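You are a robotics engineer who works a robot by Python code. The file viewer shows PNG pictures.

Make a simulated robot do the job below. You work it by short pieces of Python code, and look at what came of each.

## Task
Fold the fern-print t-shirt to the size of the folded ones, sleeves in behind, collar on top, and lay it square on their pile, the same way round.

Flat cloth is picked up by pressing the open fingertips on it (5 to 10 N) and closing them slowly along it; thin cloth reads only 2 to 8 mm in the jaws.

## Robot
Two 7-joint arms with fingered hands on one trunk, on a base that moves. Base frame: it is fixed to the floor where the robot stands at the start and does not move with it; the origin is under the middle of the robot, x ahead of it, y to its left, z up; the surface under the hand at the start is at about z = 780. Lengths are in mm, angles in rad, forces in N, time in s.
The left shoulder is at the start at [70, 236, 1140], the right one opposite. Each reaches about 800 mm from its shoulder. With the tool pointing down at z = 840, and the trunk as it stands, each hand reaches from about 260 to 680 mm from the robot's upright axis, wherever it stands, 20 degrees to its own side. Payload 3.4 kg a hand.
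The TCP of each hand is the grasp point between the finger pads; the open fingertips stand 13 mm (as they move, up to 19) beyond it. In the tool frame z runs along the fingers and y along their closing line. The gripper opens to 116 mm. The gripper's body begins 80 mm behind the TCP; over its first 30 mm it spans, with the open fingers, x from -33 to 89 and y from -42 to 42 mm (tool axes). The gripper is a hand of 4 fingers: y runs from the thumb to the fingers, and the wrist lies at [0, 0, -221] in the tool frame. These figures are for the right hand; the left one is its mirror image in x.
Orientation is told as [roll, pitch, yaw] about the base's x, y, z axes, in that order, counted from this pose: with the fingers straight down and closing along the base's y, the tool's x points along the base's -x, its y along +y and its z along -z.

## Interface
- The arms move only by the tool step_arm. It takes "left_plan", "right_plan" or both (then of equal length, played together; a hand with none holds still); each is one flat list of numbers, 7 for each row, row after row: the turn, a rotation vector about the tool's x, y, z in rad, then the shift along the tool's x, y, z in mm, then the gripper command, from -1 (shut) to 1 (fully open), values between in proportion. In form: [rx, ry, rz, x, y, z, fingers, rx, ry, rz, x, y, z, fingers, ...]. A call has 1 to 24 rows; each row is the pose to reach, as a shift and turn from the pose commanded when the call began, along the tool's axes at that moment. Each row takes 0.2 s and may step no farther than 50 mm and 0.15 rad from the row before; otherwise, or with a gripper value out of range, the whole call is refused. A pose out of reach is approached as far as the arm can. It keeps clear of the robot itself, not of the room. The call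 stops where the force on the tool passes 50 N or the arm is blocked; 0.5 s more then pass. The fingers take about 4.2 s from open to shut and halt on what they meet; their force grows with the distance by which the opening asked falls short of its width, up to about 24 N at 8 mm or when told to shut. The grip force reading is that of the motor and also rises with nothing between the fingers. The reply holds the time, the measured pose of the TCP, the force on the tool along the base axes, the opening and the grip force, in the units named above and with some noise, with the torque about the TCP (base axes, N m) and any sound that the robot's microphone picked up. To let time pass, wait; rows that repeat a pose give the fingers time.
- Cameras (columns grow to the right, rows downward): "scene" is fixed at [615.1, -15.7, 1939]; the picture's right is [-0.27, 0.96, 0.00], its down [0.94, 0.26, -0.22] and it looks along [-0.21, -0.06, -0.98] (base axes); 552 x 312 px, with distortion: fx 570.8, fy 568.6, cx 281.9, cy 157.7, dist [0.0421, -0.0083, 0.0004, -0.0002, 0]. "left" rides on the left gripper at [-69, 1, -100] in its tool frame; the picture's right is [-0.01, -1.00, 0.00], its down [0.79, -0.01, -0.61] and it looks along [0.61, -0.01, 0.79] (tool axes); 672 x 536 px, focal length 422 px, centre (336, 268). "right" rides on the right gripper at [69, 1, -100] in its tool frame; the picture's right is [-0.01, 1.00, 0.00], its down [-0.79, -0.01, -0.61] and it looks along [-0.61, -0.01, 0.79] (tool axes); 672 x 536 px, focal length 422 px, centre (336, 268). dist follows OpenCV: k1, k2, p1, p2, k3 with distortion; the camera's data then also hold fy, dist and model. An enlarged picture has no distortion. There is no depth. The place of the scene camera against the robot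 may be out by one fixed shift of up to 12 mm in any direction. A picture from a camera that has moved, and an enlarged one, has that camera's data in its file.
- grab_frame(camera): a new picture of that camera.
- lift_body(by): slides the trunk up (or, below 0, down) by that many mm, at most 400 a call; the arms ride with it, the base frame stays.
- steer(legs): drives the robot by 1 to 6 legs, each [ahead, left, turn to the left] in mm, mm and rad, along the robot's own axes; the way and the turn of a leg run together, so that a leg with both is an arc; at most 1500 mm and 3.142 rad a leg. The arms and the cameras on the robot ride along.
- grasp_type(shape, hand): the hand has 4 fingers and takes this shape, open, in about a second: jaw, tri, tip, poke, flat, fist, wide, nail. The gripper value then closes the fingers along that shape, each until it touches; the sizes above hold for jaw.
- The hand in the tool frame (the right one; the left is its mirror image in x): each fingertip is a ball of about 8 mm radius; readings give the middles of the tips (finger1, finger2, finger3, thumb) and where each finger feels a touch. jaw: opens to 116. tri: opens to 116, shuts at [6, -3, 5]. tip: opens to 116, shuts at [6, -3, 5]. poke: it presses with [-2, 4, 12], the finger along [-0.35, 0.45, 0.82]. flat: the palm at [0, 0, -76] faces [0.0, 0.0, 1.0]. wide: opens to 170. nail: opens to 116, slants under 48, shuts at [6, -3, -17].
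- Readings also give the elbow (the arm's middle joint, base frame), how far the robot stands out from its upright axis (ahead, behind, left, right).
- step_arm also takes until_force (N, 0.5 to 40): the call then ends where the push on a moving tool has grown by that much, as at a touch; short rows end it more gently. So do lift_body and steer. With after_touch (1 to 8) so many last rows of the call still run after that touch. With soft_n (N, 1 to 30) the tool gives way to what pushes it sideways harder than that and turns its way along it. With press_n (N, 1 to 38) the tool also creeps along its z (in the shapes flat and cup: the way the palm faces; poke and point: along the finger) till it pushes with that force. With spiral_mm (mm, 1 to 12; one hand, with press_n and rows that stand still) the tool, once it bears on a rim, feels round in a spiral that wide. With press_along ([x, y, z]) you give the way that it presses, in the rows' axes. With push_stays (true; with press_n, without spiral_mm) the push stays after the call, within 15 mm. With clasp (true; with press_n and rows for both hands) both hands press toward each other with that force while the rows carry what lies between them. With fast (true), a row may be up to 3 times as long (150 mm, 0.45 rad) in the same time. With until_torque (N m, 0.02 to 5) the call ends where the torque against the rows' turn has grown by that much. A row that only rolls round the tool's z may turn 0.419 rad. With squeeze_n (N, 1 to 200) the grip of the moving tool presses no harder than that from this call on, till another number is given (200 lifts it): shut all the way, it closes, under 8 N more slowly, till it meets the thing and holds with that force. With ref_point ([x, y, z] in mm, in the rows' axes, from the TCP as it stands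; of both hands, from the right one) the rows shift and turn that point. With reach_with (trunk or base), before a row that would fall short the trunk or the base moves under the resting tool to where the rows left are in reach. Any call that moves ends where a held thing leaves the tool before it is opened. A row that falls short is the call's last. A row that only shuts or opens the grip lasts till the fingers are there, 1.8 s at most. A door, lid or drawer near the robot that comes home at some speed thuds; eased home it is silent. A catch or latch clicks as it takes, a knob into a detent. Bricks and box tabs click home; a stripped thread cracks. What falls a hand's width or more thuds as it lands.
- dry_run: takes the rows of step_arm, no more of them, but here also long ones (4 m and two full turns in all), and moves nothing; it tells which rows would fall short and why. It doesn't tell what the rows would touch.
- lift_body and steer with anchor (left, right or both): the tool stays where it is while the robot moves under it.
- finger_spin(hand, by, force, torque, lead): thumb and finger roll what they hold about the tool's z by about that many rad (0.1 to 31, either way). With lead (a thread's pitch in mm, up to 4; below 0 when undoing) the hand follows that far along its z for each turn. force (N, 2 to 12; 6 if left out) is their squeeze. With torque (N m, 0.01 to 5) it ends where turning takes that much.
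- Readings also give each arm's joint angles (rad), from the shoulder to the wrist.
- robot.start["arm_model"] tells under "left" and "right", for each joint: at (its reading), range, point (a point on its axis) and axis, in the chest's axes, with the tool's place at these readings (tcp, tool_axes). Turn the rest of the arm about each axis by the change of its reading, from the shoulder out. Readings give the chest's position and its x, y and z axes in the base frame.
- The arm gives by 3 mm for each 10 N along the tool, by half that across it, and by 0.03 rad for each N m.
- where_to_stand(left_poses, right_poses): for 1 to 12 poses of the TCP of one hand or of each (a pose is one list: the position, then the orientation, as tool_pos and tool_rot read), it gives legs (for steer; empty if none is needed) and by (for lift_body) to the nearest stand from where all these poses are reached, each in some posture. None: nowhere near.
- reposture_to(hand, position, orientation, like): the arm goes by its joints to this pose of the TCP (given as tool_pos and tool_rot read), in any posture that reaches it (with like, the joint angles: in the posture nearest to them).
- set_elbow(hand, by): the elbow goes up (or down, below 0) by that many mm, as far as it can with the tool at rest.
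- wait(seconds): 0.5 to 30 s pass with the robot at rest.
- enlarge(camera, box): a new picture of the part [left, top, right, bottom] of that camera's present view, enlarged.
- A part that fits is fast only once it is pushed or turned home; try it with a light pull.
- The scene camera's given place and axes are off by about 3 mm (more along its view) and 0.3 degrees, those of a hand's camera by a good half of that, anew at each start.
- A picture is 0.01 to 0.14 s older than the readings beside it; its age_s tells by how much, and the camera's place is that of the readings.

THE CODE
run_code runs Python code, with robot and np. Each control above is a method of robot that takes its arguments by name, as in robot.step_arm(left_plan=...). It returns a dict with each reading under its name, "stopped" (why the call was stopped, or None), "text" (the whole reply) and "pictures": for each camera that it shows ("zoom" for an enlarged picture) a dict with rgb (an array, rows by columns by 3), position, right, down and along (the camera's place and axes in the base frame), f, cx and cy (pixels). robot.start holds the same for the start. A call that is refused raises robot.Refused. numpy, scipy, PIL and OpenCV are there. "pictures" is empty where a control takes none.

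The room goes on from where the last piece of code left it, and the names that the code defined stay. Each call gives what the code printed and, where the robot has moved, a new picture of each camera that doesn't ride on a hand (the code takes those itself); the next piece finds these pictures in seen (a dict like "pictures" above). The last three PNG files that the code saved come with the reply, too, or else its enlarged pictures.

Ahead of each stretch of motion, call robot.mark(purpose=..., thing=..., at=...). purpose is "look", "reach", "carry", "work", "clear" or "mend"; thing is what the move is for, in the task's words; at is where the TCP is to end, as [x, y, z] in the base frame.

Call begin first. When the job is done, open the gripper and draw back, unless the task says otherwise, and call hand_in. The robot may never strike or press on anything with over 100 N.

Request:
begin()

```text
The code runs in /workdir/runs/start0.
t: 0.0
left_tool_pos: [460.2, 99.5, 1043.4]
left_tool_rot: [0.0, 0.0, 0.0]
left_wrist_force: [0.0, 0.0, 0.0]
left_torque: [0.0, 0.0, 0.0]
left_grip_width: 115.9
left_finger_force: 0.1
left_shape: jaw
left_fingertips: [[-19.4, 66.4, 5.2], [18.9, 65.2, 4.4], [18.8, -66.3, 5.7], [-19.7, -66.0, 4.2]]
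left_joint angles: [1.885, 0.569, -1.569, 1.677, -1.29, 1.709, -0.442]
left_elbow: [304.0, 359.0, 1216.0]
right_tool_pos: [388.1, -273.2, 1019.2]
right_tool_rot: [0.0, 0.002, 0.002]
right_wrist_force: [0.0, 0.0, 0.0]
right_torque: [0.0, 0.0, 0.0]
right_grip_width: 115.9
right_finger_force: 0.1
right_shape: jaw
right_fingertips: [[19.5, 65.4, 5.3], [-18.7, 66.2, 4.4], [-19.4, -66.0, 5.6], [19.5, -64.9, 5.2]]
right_joint angles: [2.066, 1.243, -1.772, 2.121, 1.847, -1.717, -0.689]
right_elbow: [174.0, -486.0, 1190.0]
trunk travel left (down, up): [-647.0, 293.0]
robot x, y, heading: [0.0, -0.4, 0.0]
stands out: [560.0, 260.0, 420.0, 550.0]
chest position: [3.0, -0.8, 1139.9]
chest axes: [[1.0, 0.0, -0.0026], [0.0, 1.0, 0.0007], [0.0026, -0.0007, 1.0]]
at 0 s; pictures: scene
```

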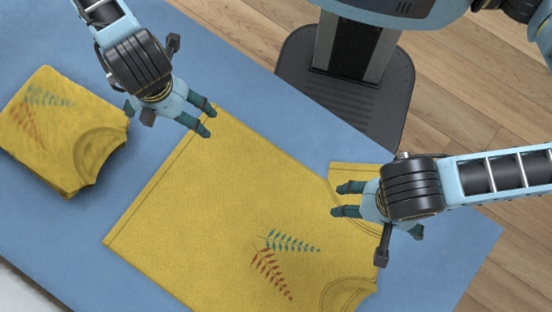

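```python
from PIL import Image
import cv2, os
print(robot.start.keys())
print(robot.start['arm_model'])
for c in ['scene','left','right']:
    r=robot.grab_frame(camera=c)
    p=r['pictures'][c]
    print(c,{k:v for k,v in p.items() if k!='rgb'})
    im=Image.fromarray(p['rgb'])
    if c=='scene': im=im.resize((1656,936),Image.LANCZOS)
    im.save(f'{c}0.png')
    globals()['P0_'+c]=p
```

```text
dict_keys(['stopped', 'text', 't', 'left_tool_pos', 'left_tool_rot', 'left_wrist_force', 'left_torque', 'left_grip_width', 'left_finger_force', 'left_shape', 'left_fingertips', 'left_joint angles', 'left_elbow', 'right_tool_pos', 'right_tool_rot', 'right_wrist_force', 'right_torque', 'right_grip_width', 'right_finger_force', 'right_shape', 'right_fingertips', 'right_joint angles', 'right_elbow', 'trunk travel left (down, up)', 'robot x, y, heading', 'stands out', 'chest position', 'chest axes', 'pictures', 'arm_model'])
{'left': {'at': [1.88461, 0.56863, -1.56923, 1.67691, -1.2898, 1.70903, -0.44244], 'range': [[-1.15192, 2.96706], [-0.40143, 2.56563], [-2.56563, 2.56563], [0.03491, 2.51327], [-2.86234, 2.86234], [-2.00713, 2.00713], [-3.00197, 3.00197]], 'point': [[67.0, 170.0, 0.1], [67.0, 236.9, 0.1], [132.8, 281.1, 21.6], [300.7, 360.1, 76.6], [366.3, 286.0, 98.2], [453.7, 101.3, 127.3], [453.9, 101.2, 72.3]], 'axis': [[0.0, -1.0, 0.0007], [-0.3111, 0.0007, 0.9504], [-0.8008, -0.5387, -0.2618], [0.3119, -0.0019, -0.9501], [-0.4236, 0.8948, -0.1409], [0.9036, 0.4284, 0.0038], [-0.0048, 0.0012, 1.0]], 'slides': [False, False, False, False, False, False, False], 'tcp': [454.7, 101.0, -94.1], 'tool_axes': [[-1.0, -0.0002, -0.0048], [-0.0002, 1.0, -0.0012], [0.0048, -0.0012, -1.0]]}, 'right': {'at': [2.06612, 1.24198, -1.77099, 2.1197, 1.84586, -1.71723, -0.68975], 'range': [[-1.15192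, 2.96706], [-0.40143, 2.56563], [-2.56563, 2.56563], [0.03491, 2.51327], [-2.86234, 2.86234], [-2.00713, 2.00713], [-3.00197, 3.00197]], 'point': [[67.0, -168.4, 0.4], [67.0, -235.3, 0.4], [90.3, -312.9, 13.1], [170.7, -485.0, 50.5], [252.3, -429.2, 72.7], [381.9, -271.6, 103.2], [382.1, -271.6, 48.2]], 'axis': [[0.0, -1.0, 0.0007], [0.4776, -0.0006, -0.8786], [0.2838, -0.9463, 0.1549], [-0.3028, 0.0649, 0.9509], [0.6281, 0.764, 0.1479], [0.7721, -0.6355, 0.0036], [0.0041, -0.0008, -1.0]], 'slides': [False, False, False, False, False, False, False], 'tcp': [382.8, -271.7, -118.2], 'tool_axes': [[-1.0, -0.0011, -0.0041], [-0.0011, 1.0, -0.0008], [0.0041, -0.0008, -1.0]]}}
scene {'position': array([ 615.1,  -15.7, 1939. ]), 'right': array([-0.2712,  0.9625,  0.    ]), 'down': array([ 0.9396,  0.2648, -0.2167]), 'along': array([-0.2086, -0.0588, -0.9762]), 'f': 570.8, 'cx': 281.9, 'cy': 157.7, 'fy': 568.6, 'dist': array([ 0.0421, -0.0083,  0.0004, -0.0002,  0.    ]), 'model': 'radial', 'age_s': 0.078}
left {'position': array([ 529.5,   99.9, 1143.8]), 'right': array([ 0.0085, -1.    , -0.001 ]), 'down': array([-0.7939, -0.0074,  0.608 ]), 'along': array([-0.6079, -0.0043, -0.794 ]), 'f': 421.5, 'cx': 336.0, 'cy': 268.0, 'age_s': 0.088}
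right {'position': array([ 320.3, -272.4, 1120.1]), 'right': array([0.009 , 1.    , 0.0015]), 'down': array([ 0.7963, -0.0081,  0.6049]), 'along': array([ 0.6049, -0.0042, -0.7964]), 'f': 421.5, 'cx': 336.0, 'cy': 268.0, 'age_s': 0.09}
at 0 s; pictures: scene0.png, left0.png, right0.png
```

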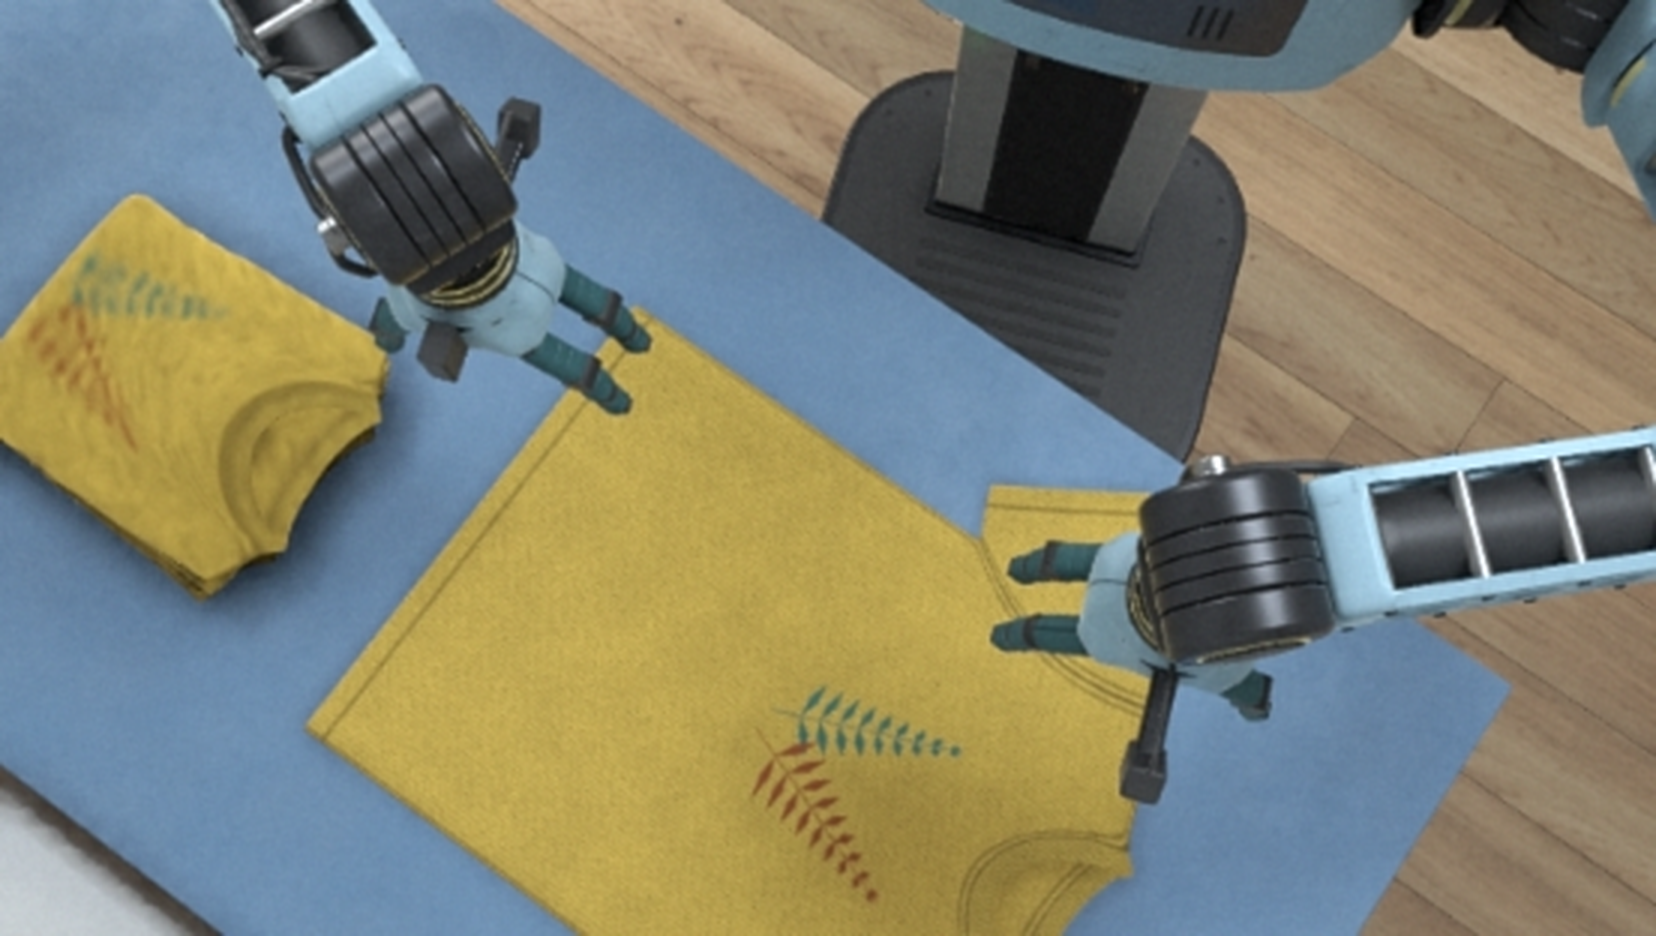

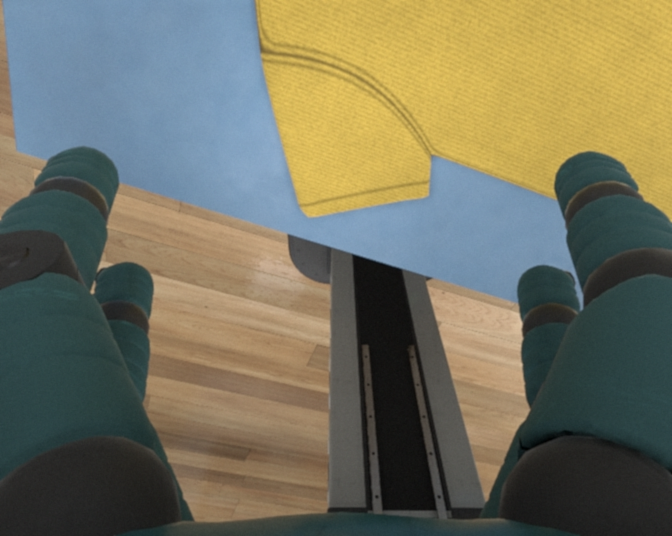

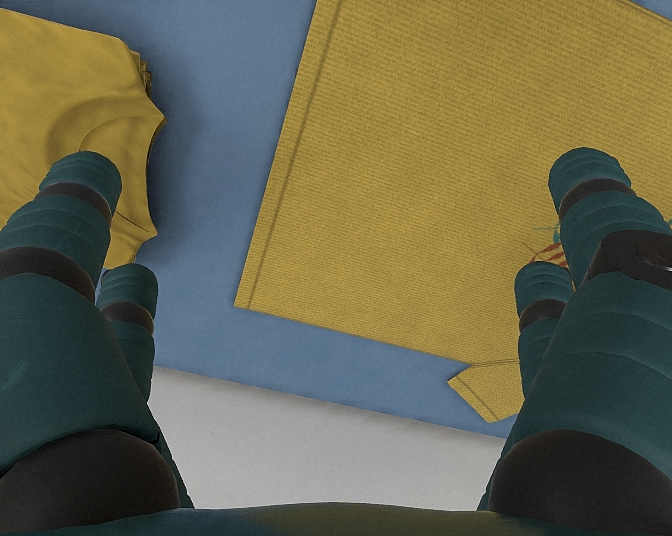

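```python
from PIL import ImageDraw
def proj(p,X):
    X=np.asarray(X,float); d=X-p['position']
    z=d@p['along']; x=d@p['right']/z; y=d@p['down']/z
    if 'dist' in p and p['dist'] is not None:
        k1,k2,p1,p2,k3=p['dist']; r2=x*x+y*y
        s=1+k1*r2+k2*r2**2+k3*r2**3
        x,y=x*s+2*p1*x*y+p2*(r2+2*x*x), y*s+p1*(r2+2*y*y)+2*p2*x*y
    return np.stack([p['cx']+p['f']*x,p['cy']+p.get('fy',p['f'])*y],-1),z
def ray(p,u,v):
    x=(u-p['cx'])/p['f']; y=(v-p['cy'])/p.get('fy',p['f'])
    if 'dist' in p and p['dist'] is not None:
        q=cv2.undistortPoints(np.array([[[x,y]]],float),np.eye(3),np.array(p['dist']))[0,0]; x,y=q
    return p['along']+x*p['right']+y*p['down']
def bp(p,u,v,z=780):
    d=ray(p,u,v); return p['position']+d*(z-p['position'][2])/d[2]
def ortho(p,z=780,xr=(100,1000),yr=(-800,500),s=1.0,grid=True):
    xs=np.arange(xr[1],xr[0],-1/s); ys=np.arange(yr[1],yr[0],-1/s)
    X,Y=np.meshgrid(xs,ys,indexing='ij')
    uv,dz=proj(p,np.stack([X,Y,np.full_like(X,z)],-1))
    uv[dz<=0]=-10
    im=cv2.remap(p['rgb'],uv[...,0].astype(np.float32),uv[...,1].astype(np.float32),cv2.INTER_CUBIC)
    im=Image.fromarray(im)
    if grid:
        d=ImageDraw.Draw(im)
        for x in range(int(np.ceil(xr[0]/100))*100,xr[1]+1,100):
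            d.line([(0,(xr[1]-x)*s),(im.width,(xr[1]-x)*s)],fill=(255,255,255),width=1); d.text((2,(xr[1]-x)*s+2),f'x{x}',fill=(255,0,0))
        for y in range(int(np.ceil(yr[0]/100))*100,yr[1]+1,100):
            d.line([((yr[1]-y)*s,0),((yr[1]-y)*s,im.height)],fill=(255,255,255),width=1); d.text(((yr[1]-y)*s+2,2),f'y{y}',fill=(255,0,0))
    return im
ortho(P0_scene).save('o_s.png'); ortho(P0_left).save('o_l.png'); ortho(P0_right).save('o_r.png')
```

```text
at 0 s; pictures: o_s.png, o_l.png, o_r.png
```

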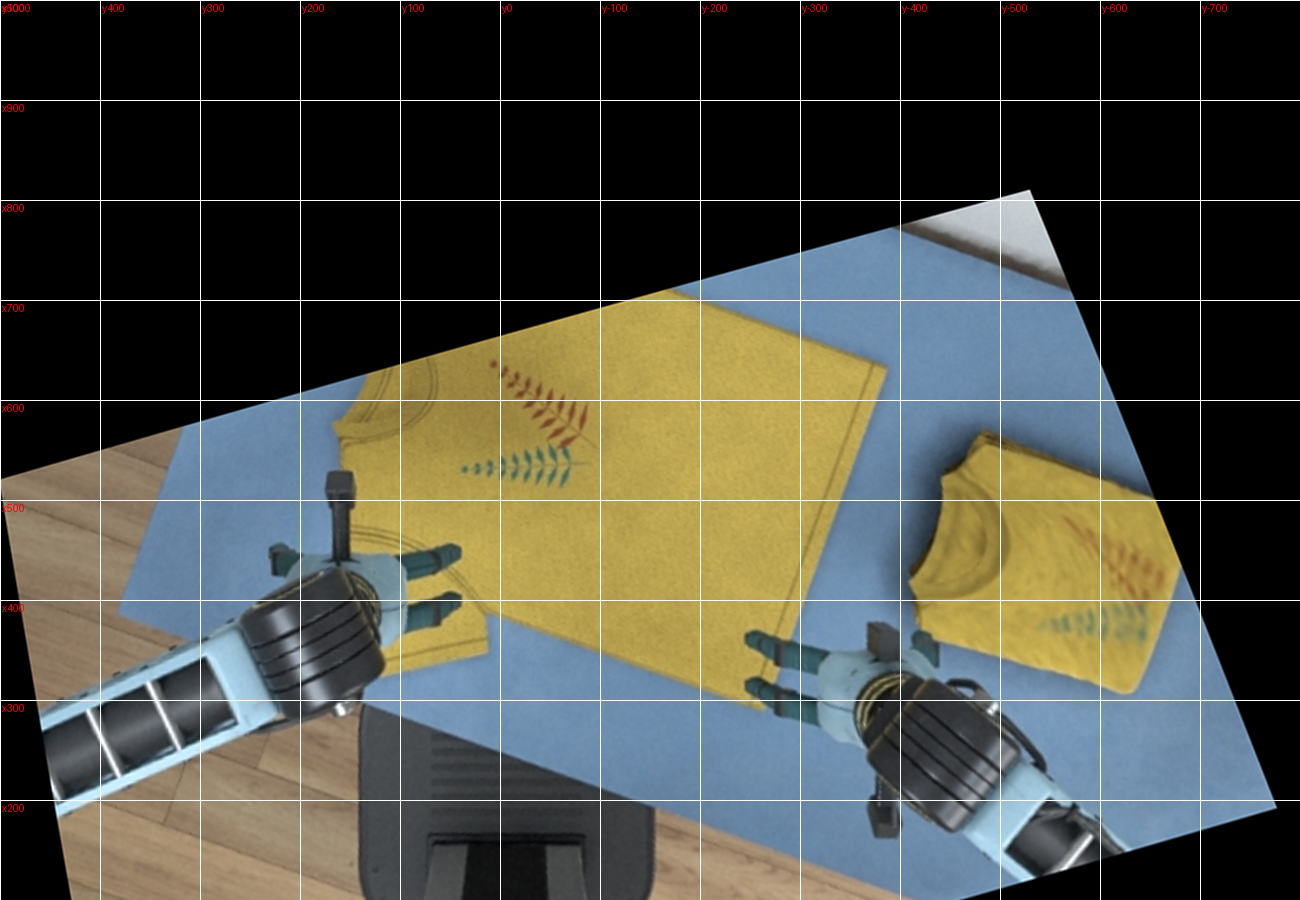

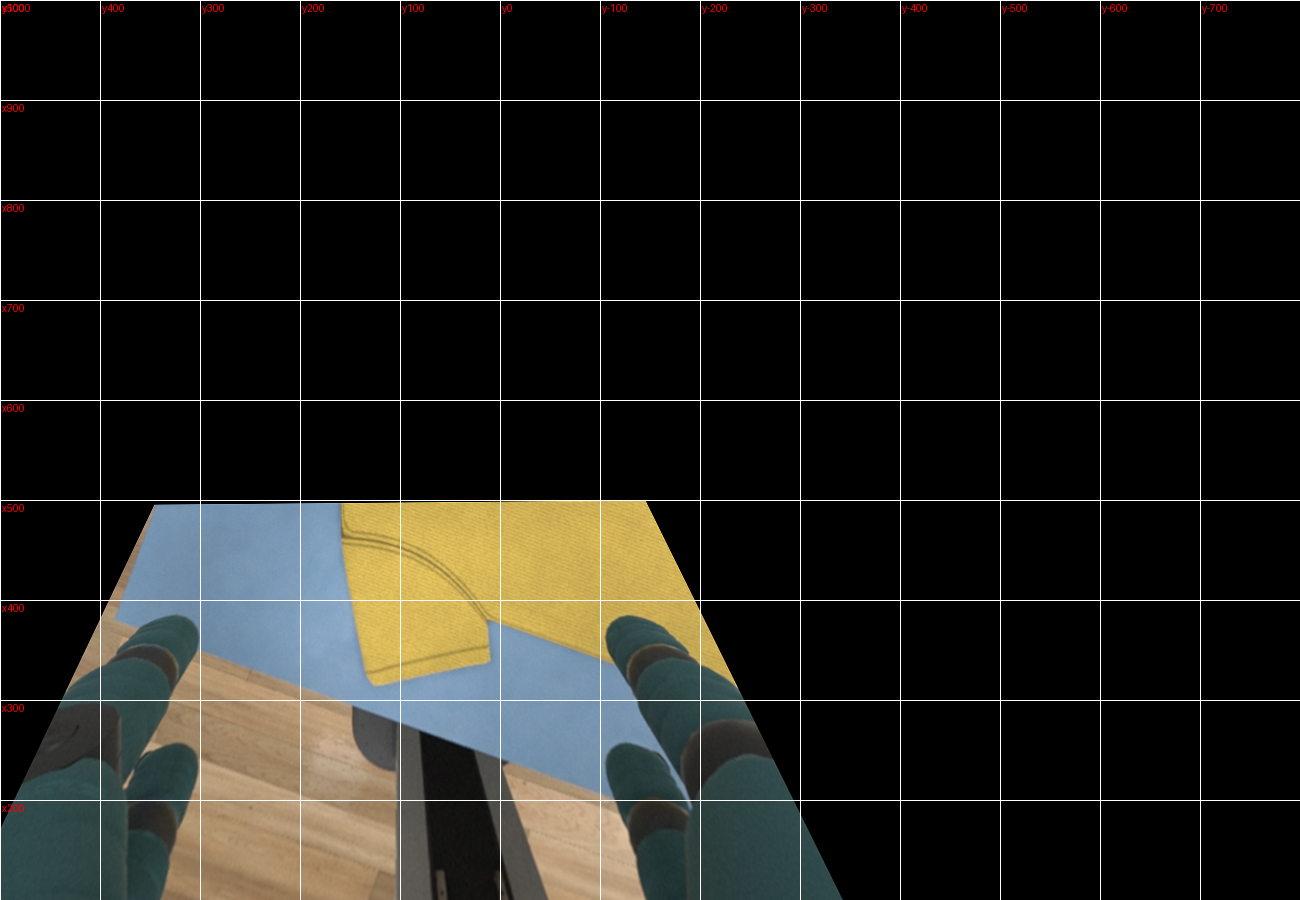

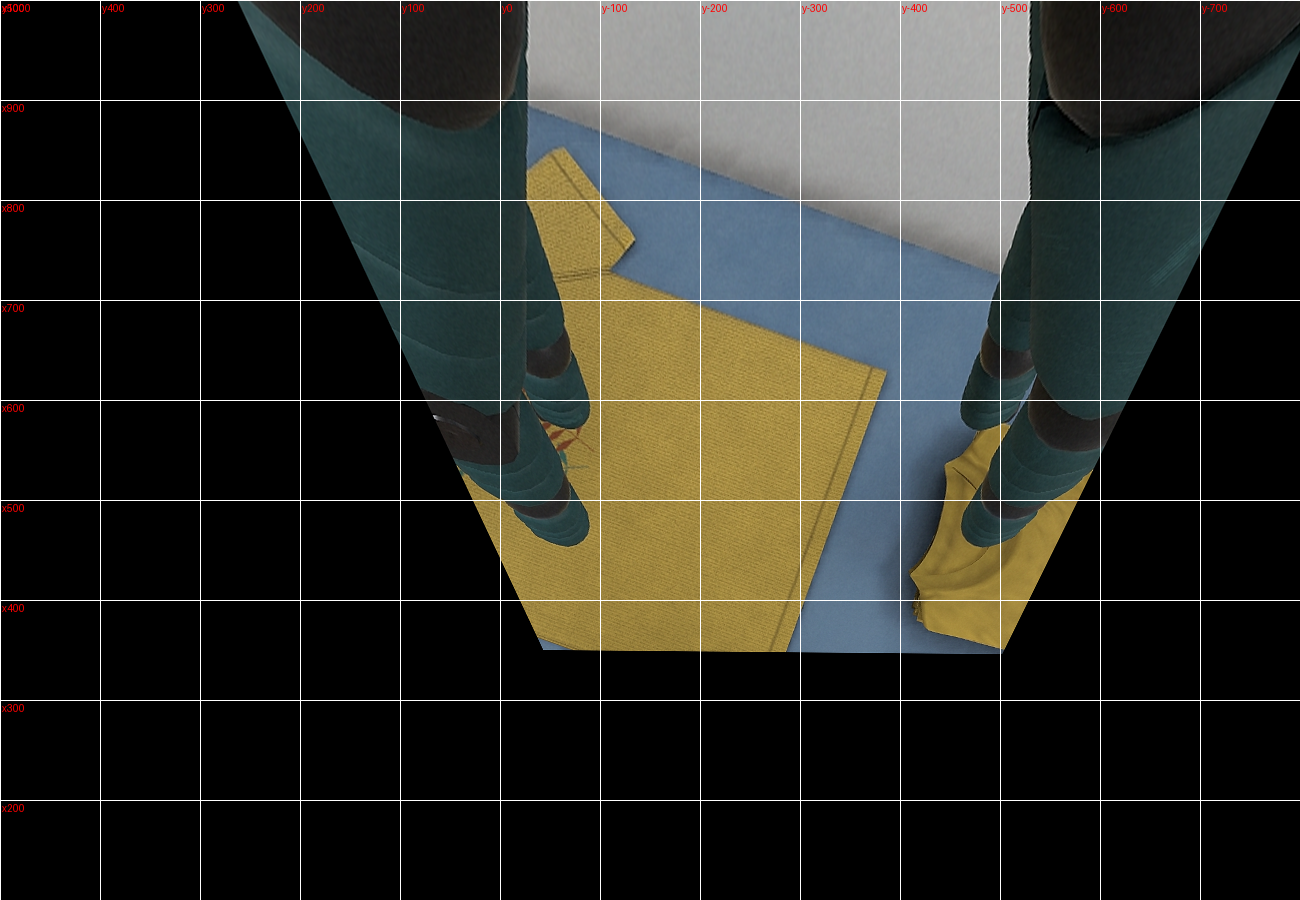

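```python
r=robot.enlarge(camera='scene',box=[0,50,150,215]); Zp=r['pictures']['zoom']; print({k:v for k,v in Zp.items() if k!='rgb'},Zp['rgb'].shape)
Image.fromarray(Zp['rgb']).save('zp.png')
r=robot.enlarge(camera='right',box=[0,0,240,300]); Zr=r['pictures']['zoom']; Image.fromarray(Zr['rgb']).save('zr.png')
r=robot.enlarge(camera='scene',box=[230,180,430,312]); Zc=r['pictures']['zoom']; Image.fromarray(Zc['rgb']).save('zc.png')
```

```text
{'position': array([ 615.1,  -15.7, 1939. ]), 'right': array([-0.2712,  0.9625,  0.    ]), 'down': array([ 0.9396,  0.2648, -0.2167]), 'along': array([-0.2086, -0.0588, -0.9762]), 'f': 1087.1, 'cx': 531.5, 'cy': 205.1, 'age_s': 0.078} (315, 552, 3)
at 0 s; pictures: zp.png, zr.png, zc.png
```

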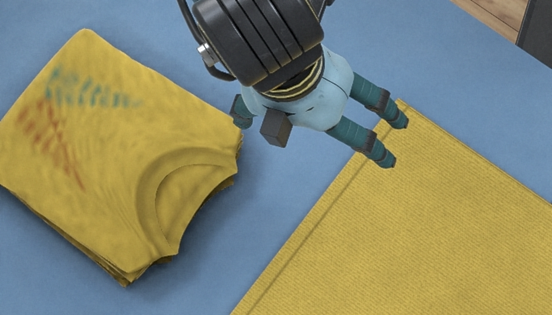

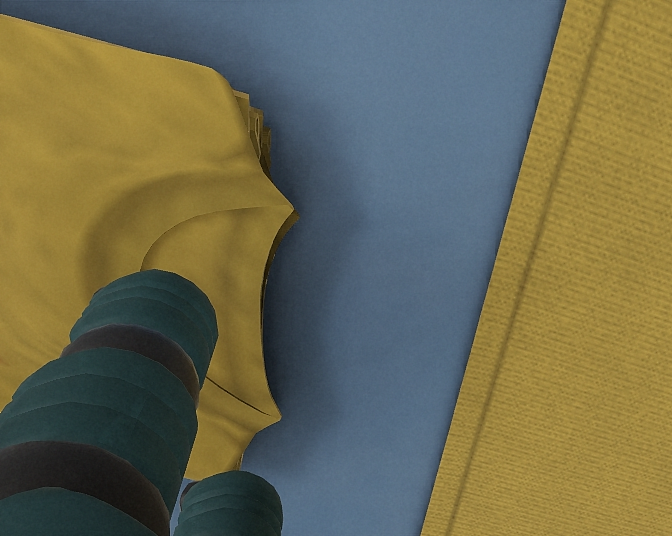

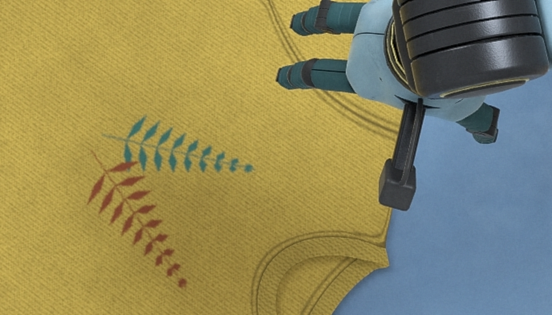

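```python
TH=np.radians(-19.4)
A=np.array([np.cos(TH),np.sin(TH),0]); B=np.array([-np.sin(TH),np.cos(TH),0]); Z=np.array([0,0,1.])
def T2W(t): t=np.asarray(t,float); return t[...,0:1]*A+t[...,1:2]*B+t[...,2:3]*Z
def W2T(w): w=np.asarray(w,float); return np.stack([w@A,w@B,w@Z],-1)
def orthoT(p,z=780,ar=(150,950),br=(-650,550),s=1.2,grid=100,shift=(0,0,0)):
    xs=np.arange(ar[1],ar[0],-1/s); ys=np.arange(br[1],br[0],-1/s)
    X,Y=np.meshgrid(xs,ys,indexing='ij')
    uv,dz=proj(p,T2W(np.stack([X,Y,np.full_like(X,z)],-1))-np.array(shift))
    uv[dz<=0]=-10
    im=Image.fromarray(cv2.remap(p['rgb'],uv[...,0].astype(np.float32),uv[...,1].astype(np.float32),cv2.INTER_CUBIC))
    if grid:
        d=ImageDraw.Draw(im,'RGBA')
        for x in range(int(np.ceil(ar[0]/grid))*grid,ar[1]+1,grid):
            d.line([(0,(ar[1]-x)*s),(im.width,(ar[1]-x)*s)],fill=(255,255,255,110),width=1); d.text((2,(ar[1]-x)*s+2),f'a{x}',fill=(255,0,0))
        for y in range(int(np.ceil(br[0]/grid))*grid,br[1]+1,grid):
            d.line([((br[1]-y)*s,0),((br[1]-y)*s,im.height)],fill=(255,255,255,110),width=1); d.text(((br[1]-y)*s+2,2),f'b{y}',fill=(255,0,0))
    return im
orthoT(P0_scene).save('o_s.png')
def tri(p1,uv1,p2,uv2):
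    d1=ray(p1,*uv1); d2=ray(p2,*uv2)
    t=np.linalg.lstsq(np.stack([d1,-d2],1),p2['position']-p1['position'],rcond=None)[0]
    a=p1['position']+t[0]*d1; b=p2['position']+t[1]*d2
    return W2T((a+b)/2).round(1),round(np.linalg.norm(a-b),1)
print('pile collar near',tri(Zp,(238,172),Zr,(295,210)))
print('pile collar far',tri(Zp,(177,254),Zr,(281,418)))
print('hem far',tri(P0_scene,(102,241),P0_right,(234,305)))
print('armpit near',tri(P0_scene,(327,180),P0_left,(432,154)))
print('sleeve near',tri(P0_scene,(330,162),P0_left,(430,196)))
for n,p,uv in [('hemfar',P0_right,(234,305)),('armpit far',P0_right,(471,364)),('sl far1',P0_right,(447,381)),('sl far2',P0_right,(489,422)),('wall1',P0_right,(160,367)),('wall2',P0_right,(500,437)),
  ('armpit near',P0_left,(432,154)),('sl near1',P0_left,(430,196)),('sl near2',P0_left,(307,217)),('shoulder near',P0_left,(261,50)),('tab corner',P0_left,(17,151)),('tab edge',P0_left,(517,303)),
  ('s hemfar',P0_scene,(102,241)),('s hemnear',P0_scene,(212,102)),('s armpit',P0_scene,(327,180)),('s collar',Zc,(388,266)),('s tab corner',P0_scene,(503,228))]:
    print(n,W2T(bp(p,*uv)).round(1))
orthoT(Zp,z=820,ar=(400,800),br=(-560,-160),s=2.5,grid=50).save('o_p.png')
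im1=np.array(orthoT(P0_left)); im2=np.array(orthoT(P0_right)); Image.fromarray(np.where(im1.sum(-1,keepdims=True)>340,im1,im2)).save('o_lr.png')
```

```text
pile collar near (array([ 531.1, -238.7,  796.2]), np.float64(1.6))
pile collar far (array([ 639.2, -235.3,  797.9]), np.float64(1.9))
hem far (array([ 723.1, -155.2,  777.3]), np.float64(0.6))
armpit near (array([363. , 145.9, 801.4]), np.float64(2.6))
sleeve near (array([329.3, 130.5, 806. ]), np.float64(3.5))
hemfar [ 720.2 -154.9  780. ]
armpit far [723.3 138.1 780. ]
sl far1 [762.2 125.8 780. ]
sl far2 [824.4 224.7 780. ]
wall1 [ 851.7 -222.1  780. ]
wall2 [852.5 260.1 780. ]
armpit near [355.2 138.4 780. ]
sl near1 [316.9 120.4 780. ]
sl near2 [254.5 224.6 780. ]
shoulder near [385.3 303.4 780. ]
tab corner [230.9 489.8 780. ]
tab edge [227.7 -39.1 780. ]
s hemfar [ 722.9 -154.7  780. ]
s hemnear [ 360.9 -150.   780. ]
s armpit [360.1 144.6 780. ]
s collar [488.9 351.2 780. ]
s tab corner [237.8 488.8 780. ]
at 0 s; pictures: o_s.png, o_p.png, o_lr.png
```

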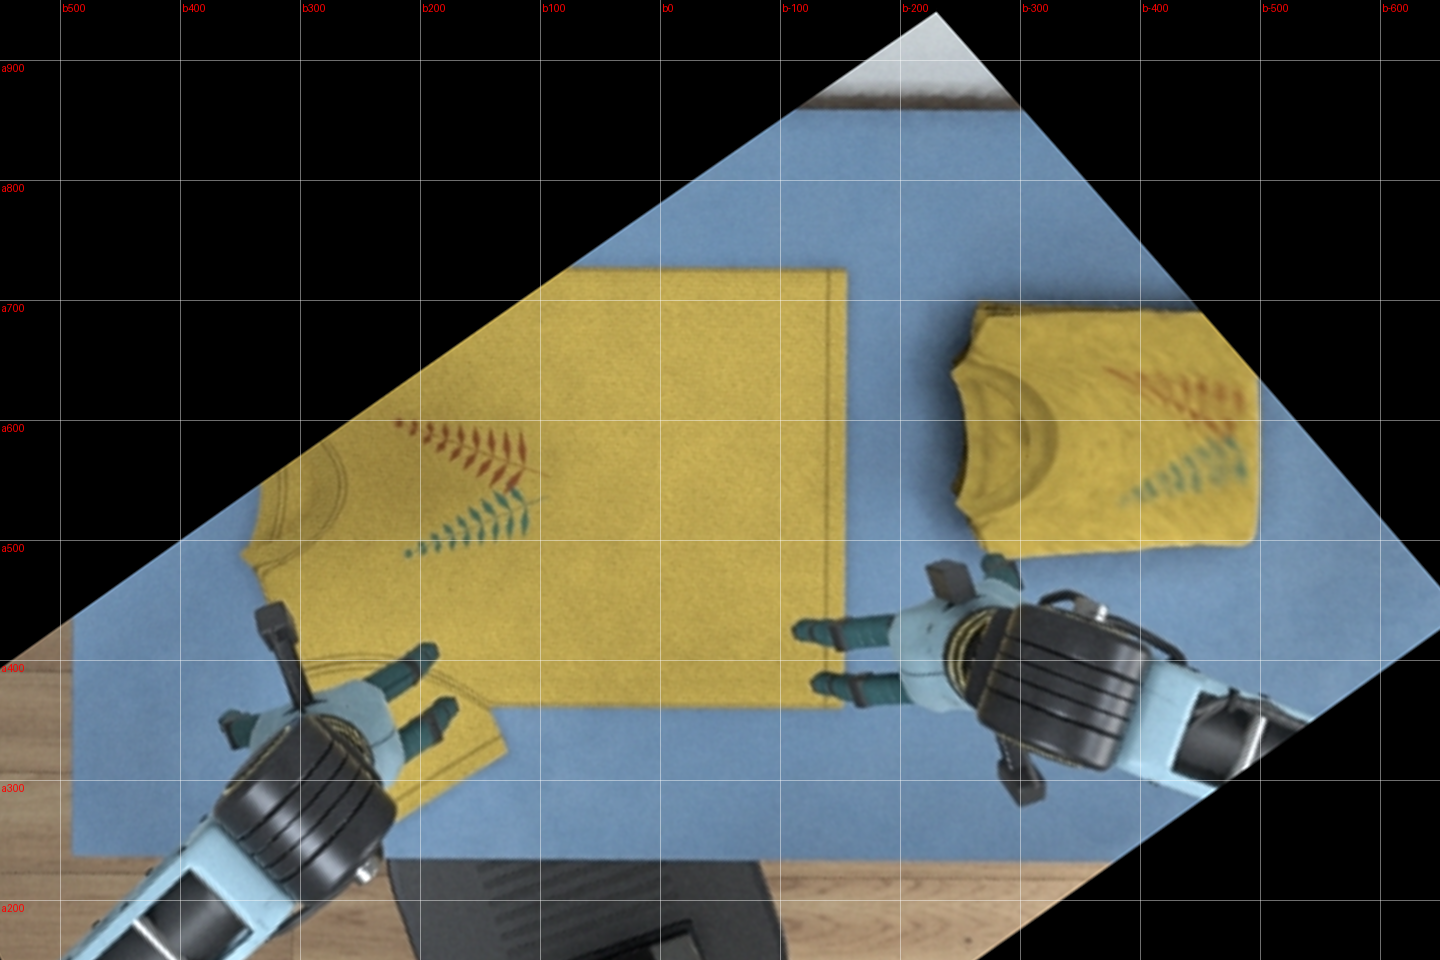

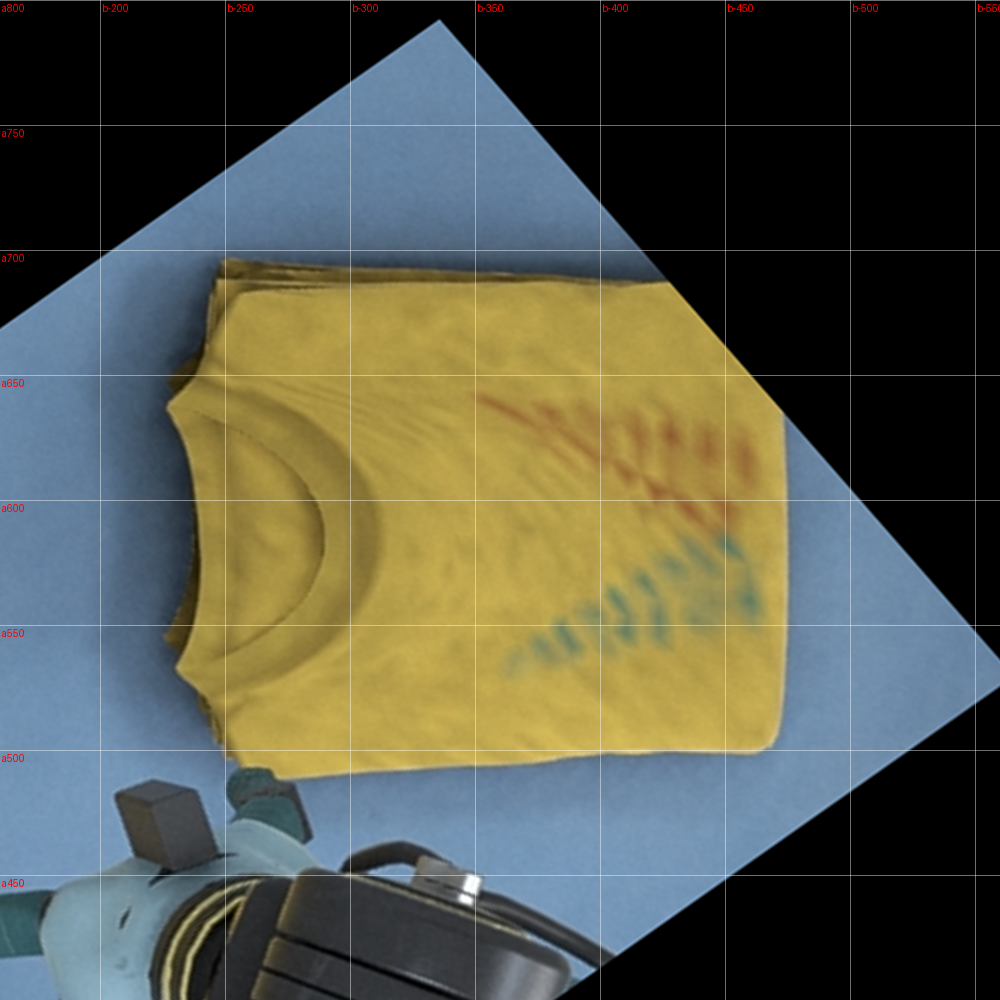

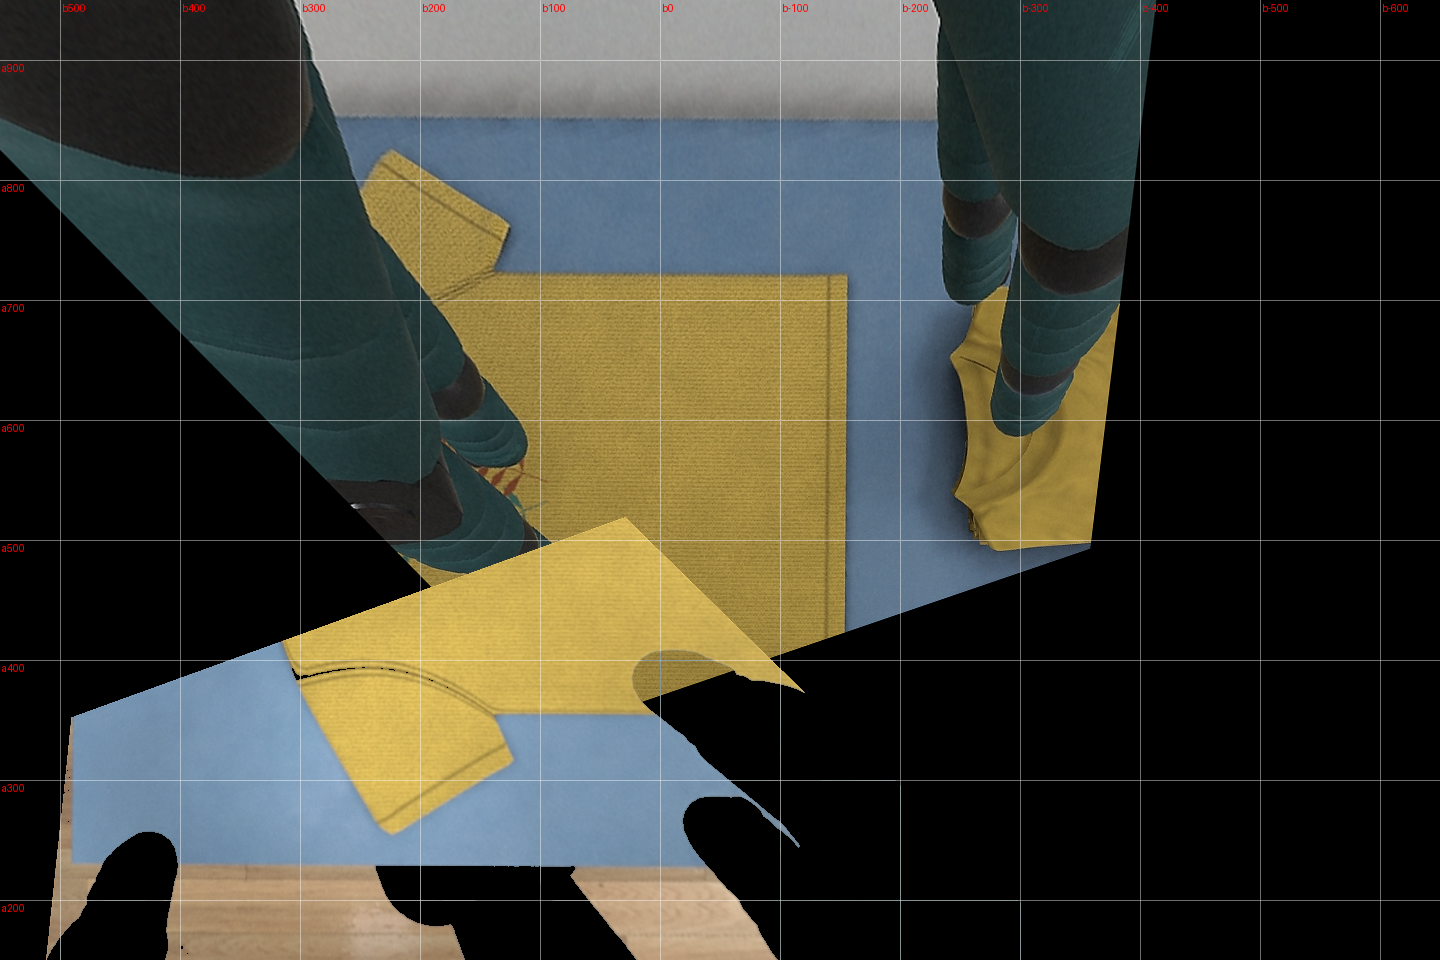

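```python
from scipy.spatial.transform import Rotation as Rot, Slerp
from scipy.interpolate import CubicSpline, PchipInterpolator
R0=np.diag([-1.,1,-1])
def rpy2R(r): return Rot.from_euler('xyz',r).as_matrix()@R0
def R2rpy(R): return Rot.from_matrix(R@R0).as_euler('xyz')
S=dict(robot.start)
def upd(r,show=True):
    global S
    S=dict(S); S.update({k:v for k,v in r.items() if k not in('pictures',)})
    if show: st(r)
    return r
def st(r=None):
    r=r or S
    print('t',S['t'],'stopped',r.get('stopped'),'base',S.get('robot x, y, heading'),'chest z',S['chest position'][2])
    for h in('left','right'):
        print(' ',h,'T',W2T(np.array(S[h+'_tool_pos'])).round(1),'rot',S[h+'_tool_rot'],'F',S[h+'_wrist_force'],'w',S[h+'_grip_width'],'gf',S[h+'_finger_force'],'q',S[h+'_joint angles'])
def pose(h): return np.array(S[h+'_tool_pos'],float),rpy2R(S[h+'_tool_rot'])
def G(w): return float(np.clip(w/58-1,-1,1))
def ori(yaw_rel,lean=(0,0)):
    # yaw relative to the table; lean = angles by which the wrist leans toward +a and +b
    R=rpy2R([0,0,TH+yaw_rel])
    return Rot.from_rotvec(B*lean[0]-A*lean[1]).as_matrix()@R
def rows(h,path,base=None):
    p0,Rs=base or pose(h); out=[]
    for p,R,g in path:
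        out+=list(Rot.from_matrix(Rs.T@R).as_rotvec())+list(Rs.T@(p-p0))+[g]
    return [float(x) for x in out]
def ease(n):
    t=np.arange(1,n+1)/n; return 0.5*(t*t*(3-2*t))+0.5*t
def mkpath(h,wps,n,g,start=None):
    # wps: list of (table-frame point, R); smooth path through them in n rows
    p0,Rs=start or pose(h)
    P=np.array([p0]+[T2W(w[0]) for w in wps]); Rr=Rot.from_matrix([Rs]+[w[1] for w in wps])
    d=np.r_[0,np.cumsum(np.maximum(np.linalg.norm(np.diff(P,axis=0),axis=1),1e-3))]; d/=d[-1]
    f=PchipInterpolator(d,P,axis=0); sl=Slerp(d,Rr); u=np.clip(ease(n),0,1)
    gs=g if hasattr(g,'__len__') else [g]*n
    return [(f(x),sl(x).as_matrix(),gg) for x,gg in zip(u,gs)]
def leg_to(a,b,head):
    x,y,h=S['robot x, y, heading']; W=T2W([a,b,0])[:2]-[x,y]
    c,s=np.cos(h),np.sin(h); D=np.array([c*W[0]+s*W[1],-s*W[0]+c*W[1]]); ph=head-h
    V=np.eye(2) if abs(ph)<1e-4 else np.array([[np.sin(ph),-(1-np.cos(ph))],[1-np.cos(ph),np.sin(ph)]])/ph
    v=np.linalg.solve(V,D); return [float(v[0]),float(v[1]),float(ph)]
def PZ(t,R): return [float(x) for x in list(T2W(t))+list(R2rpy(R))]
R90=ori(np.pi/2)
L=[PZ([a,290,z],R90) for a,z in[(439,795),(600,1000),(400,800),(600,795),(400,1000)]]
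Rr=[PZ([a,-123,z],R90) for a,z in[(439,795),(600,1000),(400,800),(600,795),(400,1000)]]
print(robot.where_to_stand(left_poses=L,right_poses=Rr)['text'])
print(leg_to(50,85,TH))
r=robot.enlarge(camera='right',box=[200,240,320,336]); Image.fromarray(r['pictures']['zoom']['rgb']).save('z1.png')
r=robot.enlarge(camera='left',box=[280,130,450,250]); Image.fromarray(r['pictures']['zoom']['rgb']).save('z2.png')
r=robot.enlarge(camera='scene',box=[305,255,397,312]); Image.fromarray(r['pictures']['zoom']['rgb']).save('z3.png')
```

```text
legs: [[75.0, -75.0, 0.0], [0.0, 0.0, -0.262]]
by: 0.0
[63.84391477092576, 76.11769384619001, -0.3385938748868999]
at 0 s; pictures: scene, z1.png, z2.png, z3.png
```

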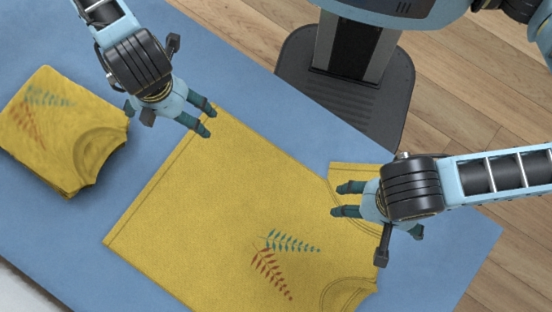

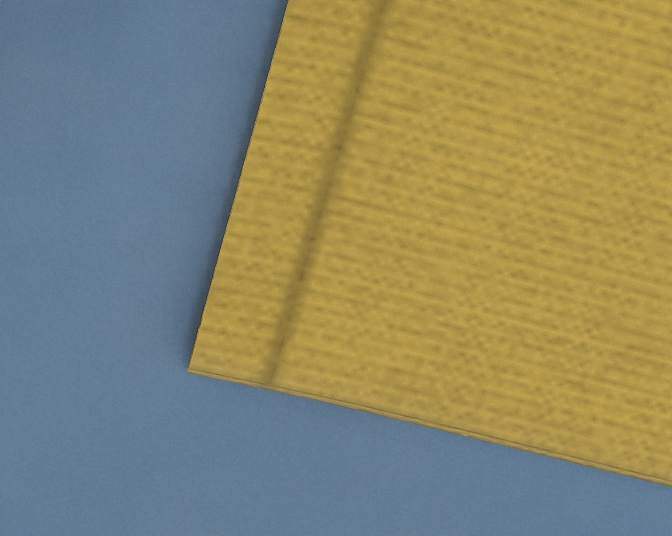

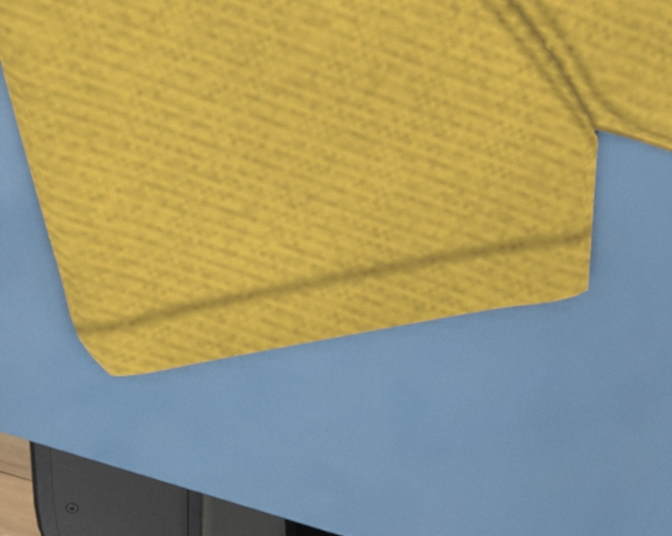

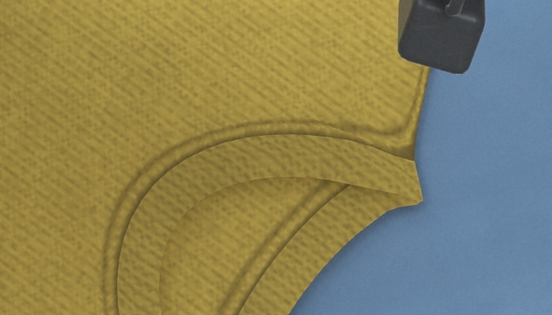

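```python
robot.mark(purpose='reach',thing='fern-print t-shirt',at=[float(x) for x in T2W([439,290,800])])
r=upd(robot.steer(legs=[leg_to(55,85,TH)]))
print(r['text'])
def snap(tag=''):
    out={}
    for c in('scene','left','right'):
        out[c]=robot.grab_frame(camera=c)['pictures'][c]
    return out
P1=snap()
orthoT(P1['scene']).save('o_s.png'); orthoT(P1['left']).save('o_l.png'); orthoT(P1['right']).save('o_r.png')
```

```text
t 1.9 stopped None base [82.1, 59.4, -0.33] chest z 1139.9
  left T [ 515.4  186.7 1042.9] rot [0.0, 0.002, -0.333] F [-0.1, 0.4, 0.4] w 115.9 gf 0.0 q [1.883, 0.567, -1.569, 1.674, -1.29, 1.71, -0.443]
  right T [ 444.9 -186.2 1019.1] rot [0.002, 0.003, -0.333] F [0.5, 0.2, -0.2] w 115.9 gf 0.1 q [2.066, 1.241, -1.772, 2.119, 1.847, -1.717, -0.691]
t: 1.9
left_tool_pos: [548.2, 4.9, 1042.9]
left_tool_rot: [0.0, 0.002, -0.333]
left_wrist_force: [-0.1, 0.4, 0.4]
left_torque: [-0.07, 0.0, -0.01]
left_grip_width: 115.9
left_finger_force: 0.0
left_shape: jaw
left_fingertips: [[-19.4, 66.4, 5.2], [18.9, 65.2, 4.4], [18.8, -66.3, 5.7], [-19.7, -66.0, 4.2]]
left_joint angles: [1.883, 0.567, -1.569, 1.674, -1.29, 1.71, -0.443]
left_elbow: [485.0, 301.0, 1216.0]
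right_tool_pos: [357.8, -323.4, 1019.1]
right_tool_rot: [0.002, 0.003, -0.333]
right_wrist_force: [0.5, 0.2, -0.2]
right_torque: [-0.01, 0.09, 0.0]
right_grip_width: 115.9
right_finger_force: 0.1
right_shape: jaw
right_fingertips: [[19.5, 65.4, 5.3], [-18.7, 66.2, 4.4], [-19.4, -66.0, 5.6], [19.5, -64.9, 5.2]]
right_joint angles: [2.066, 1.241, -1.772, 2.119, 1.847, -1.717, -0.691]
right_elbow: [85.0, -454.0, 1190.0]
trunk travel left (down, up): [-647.0, 293.0]
robot x, y, heading: [82.1, 59.4, -0.33]
stands out: [560.0, 260.0, 420.0, 550.0]
chest position: [83.3, 60.2, 1139.9]
chest axes: [[0.9447, -0.3279, -0.0031], [0.3279, 0.9447, 0.0004], [0.0027, -0.0014, 1.0]]
at 2 s; pictures: scene, o_s.png, o_l.png, o_r.png
```

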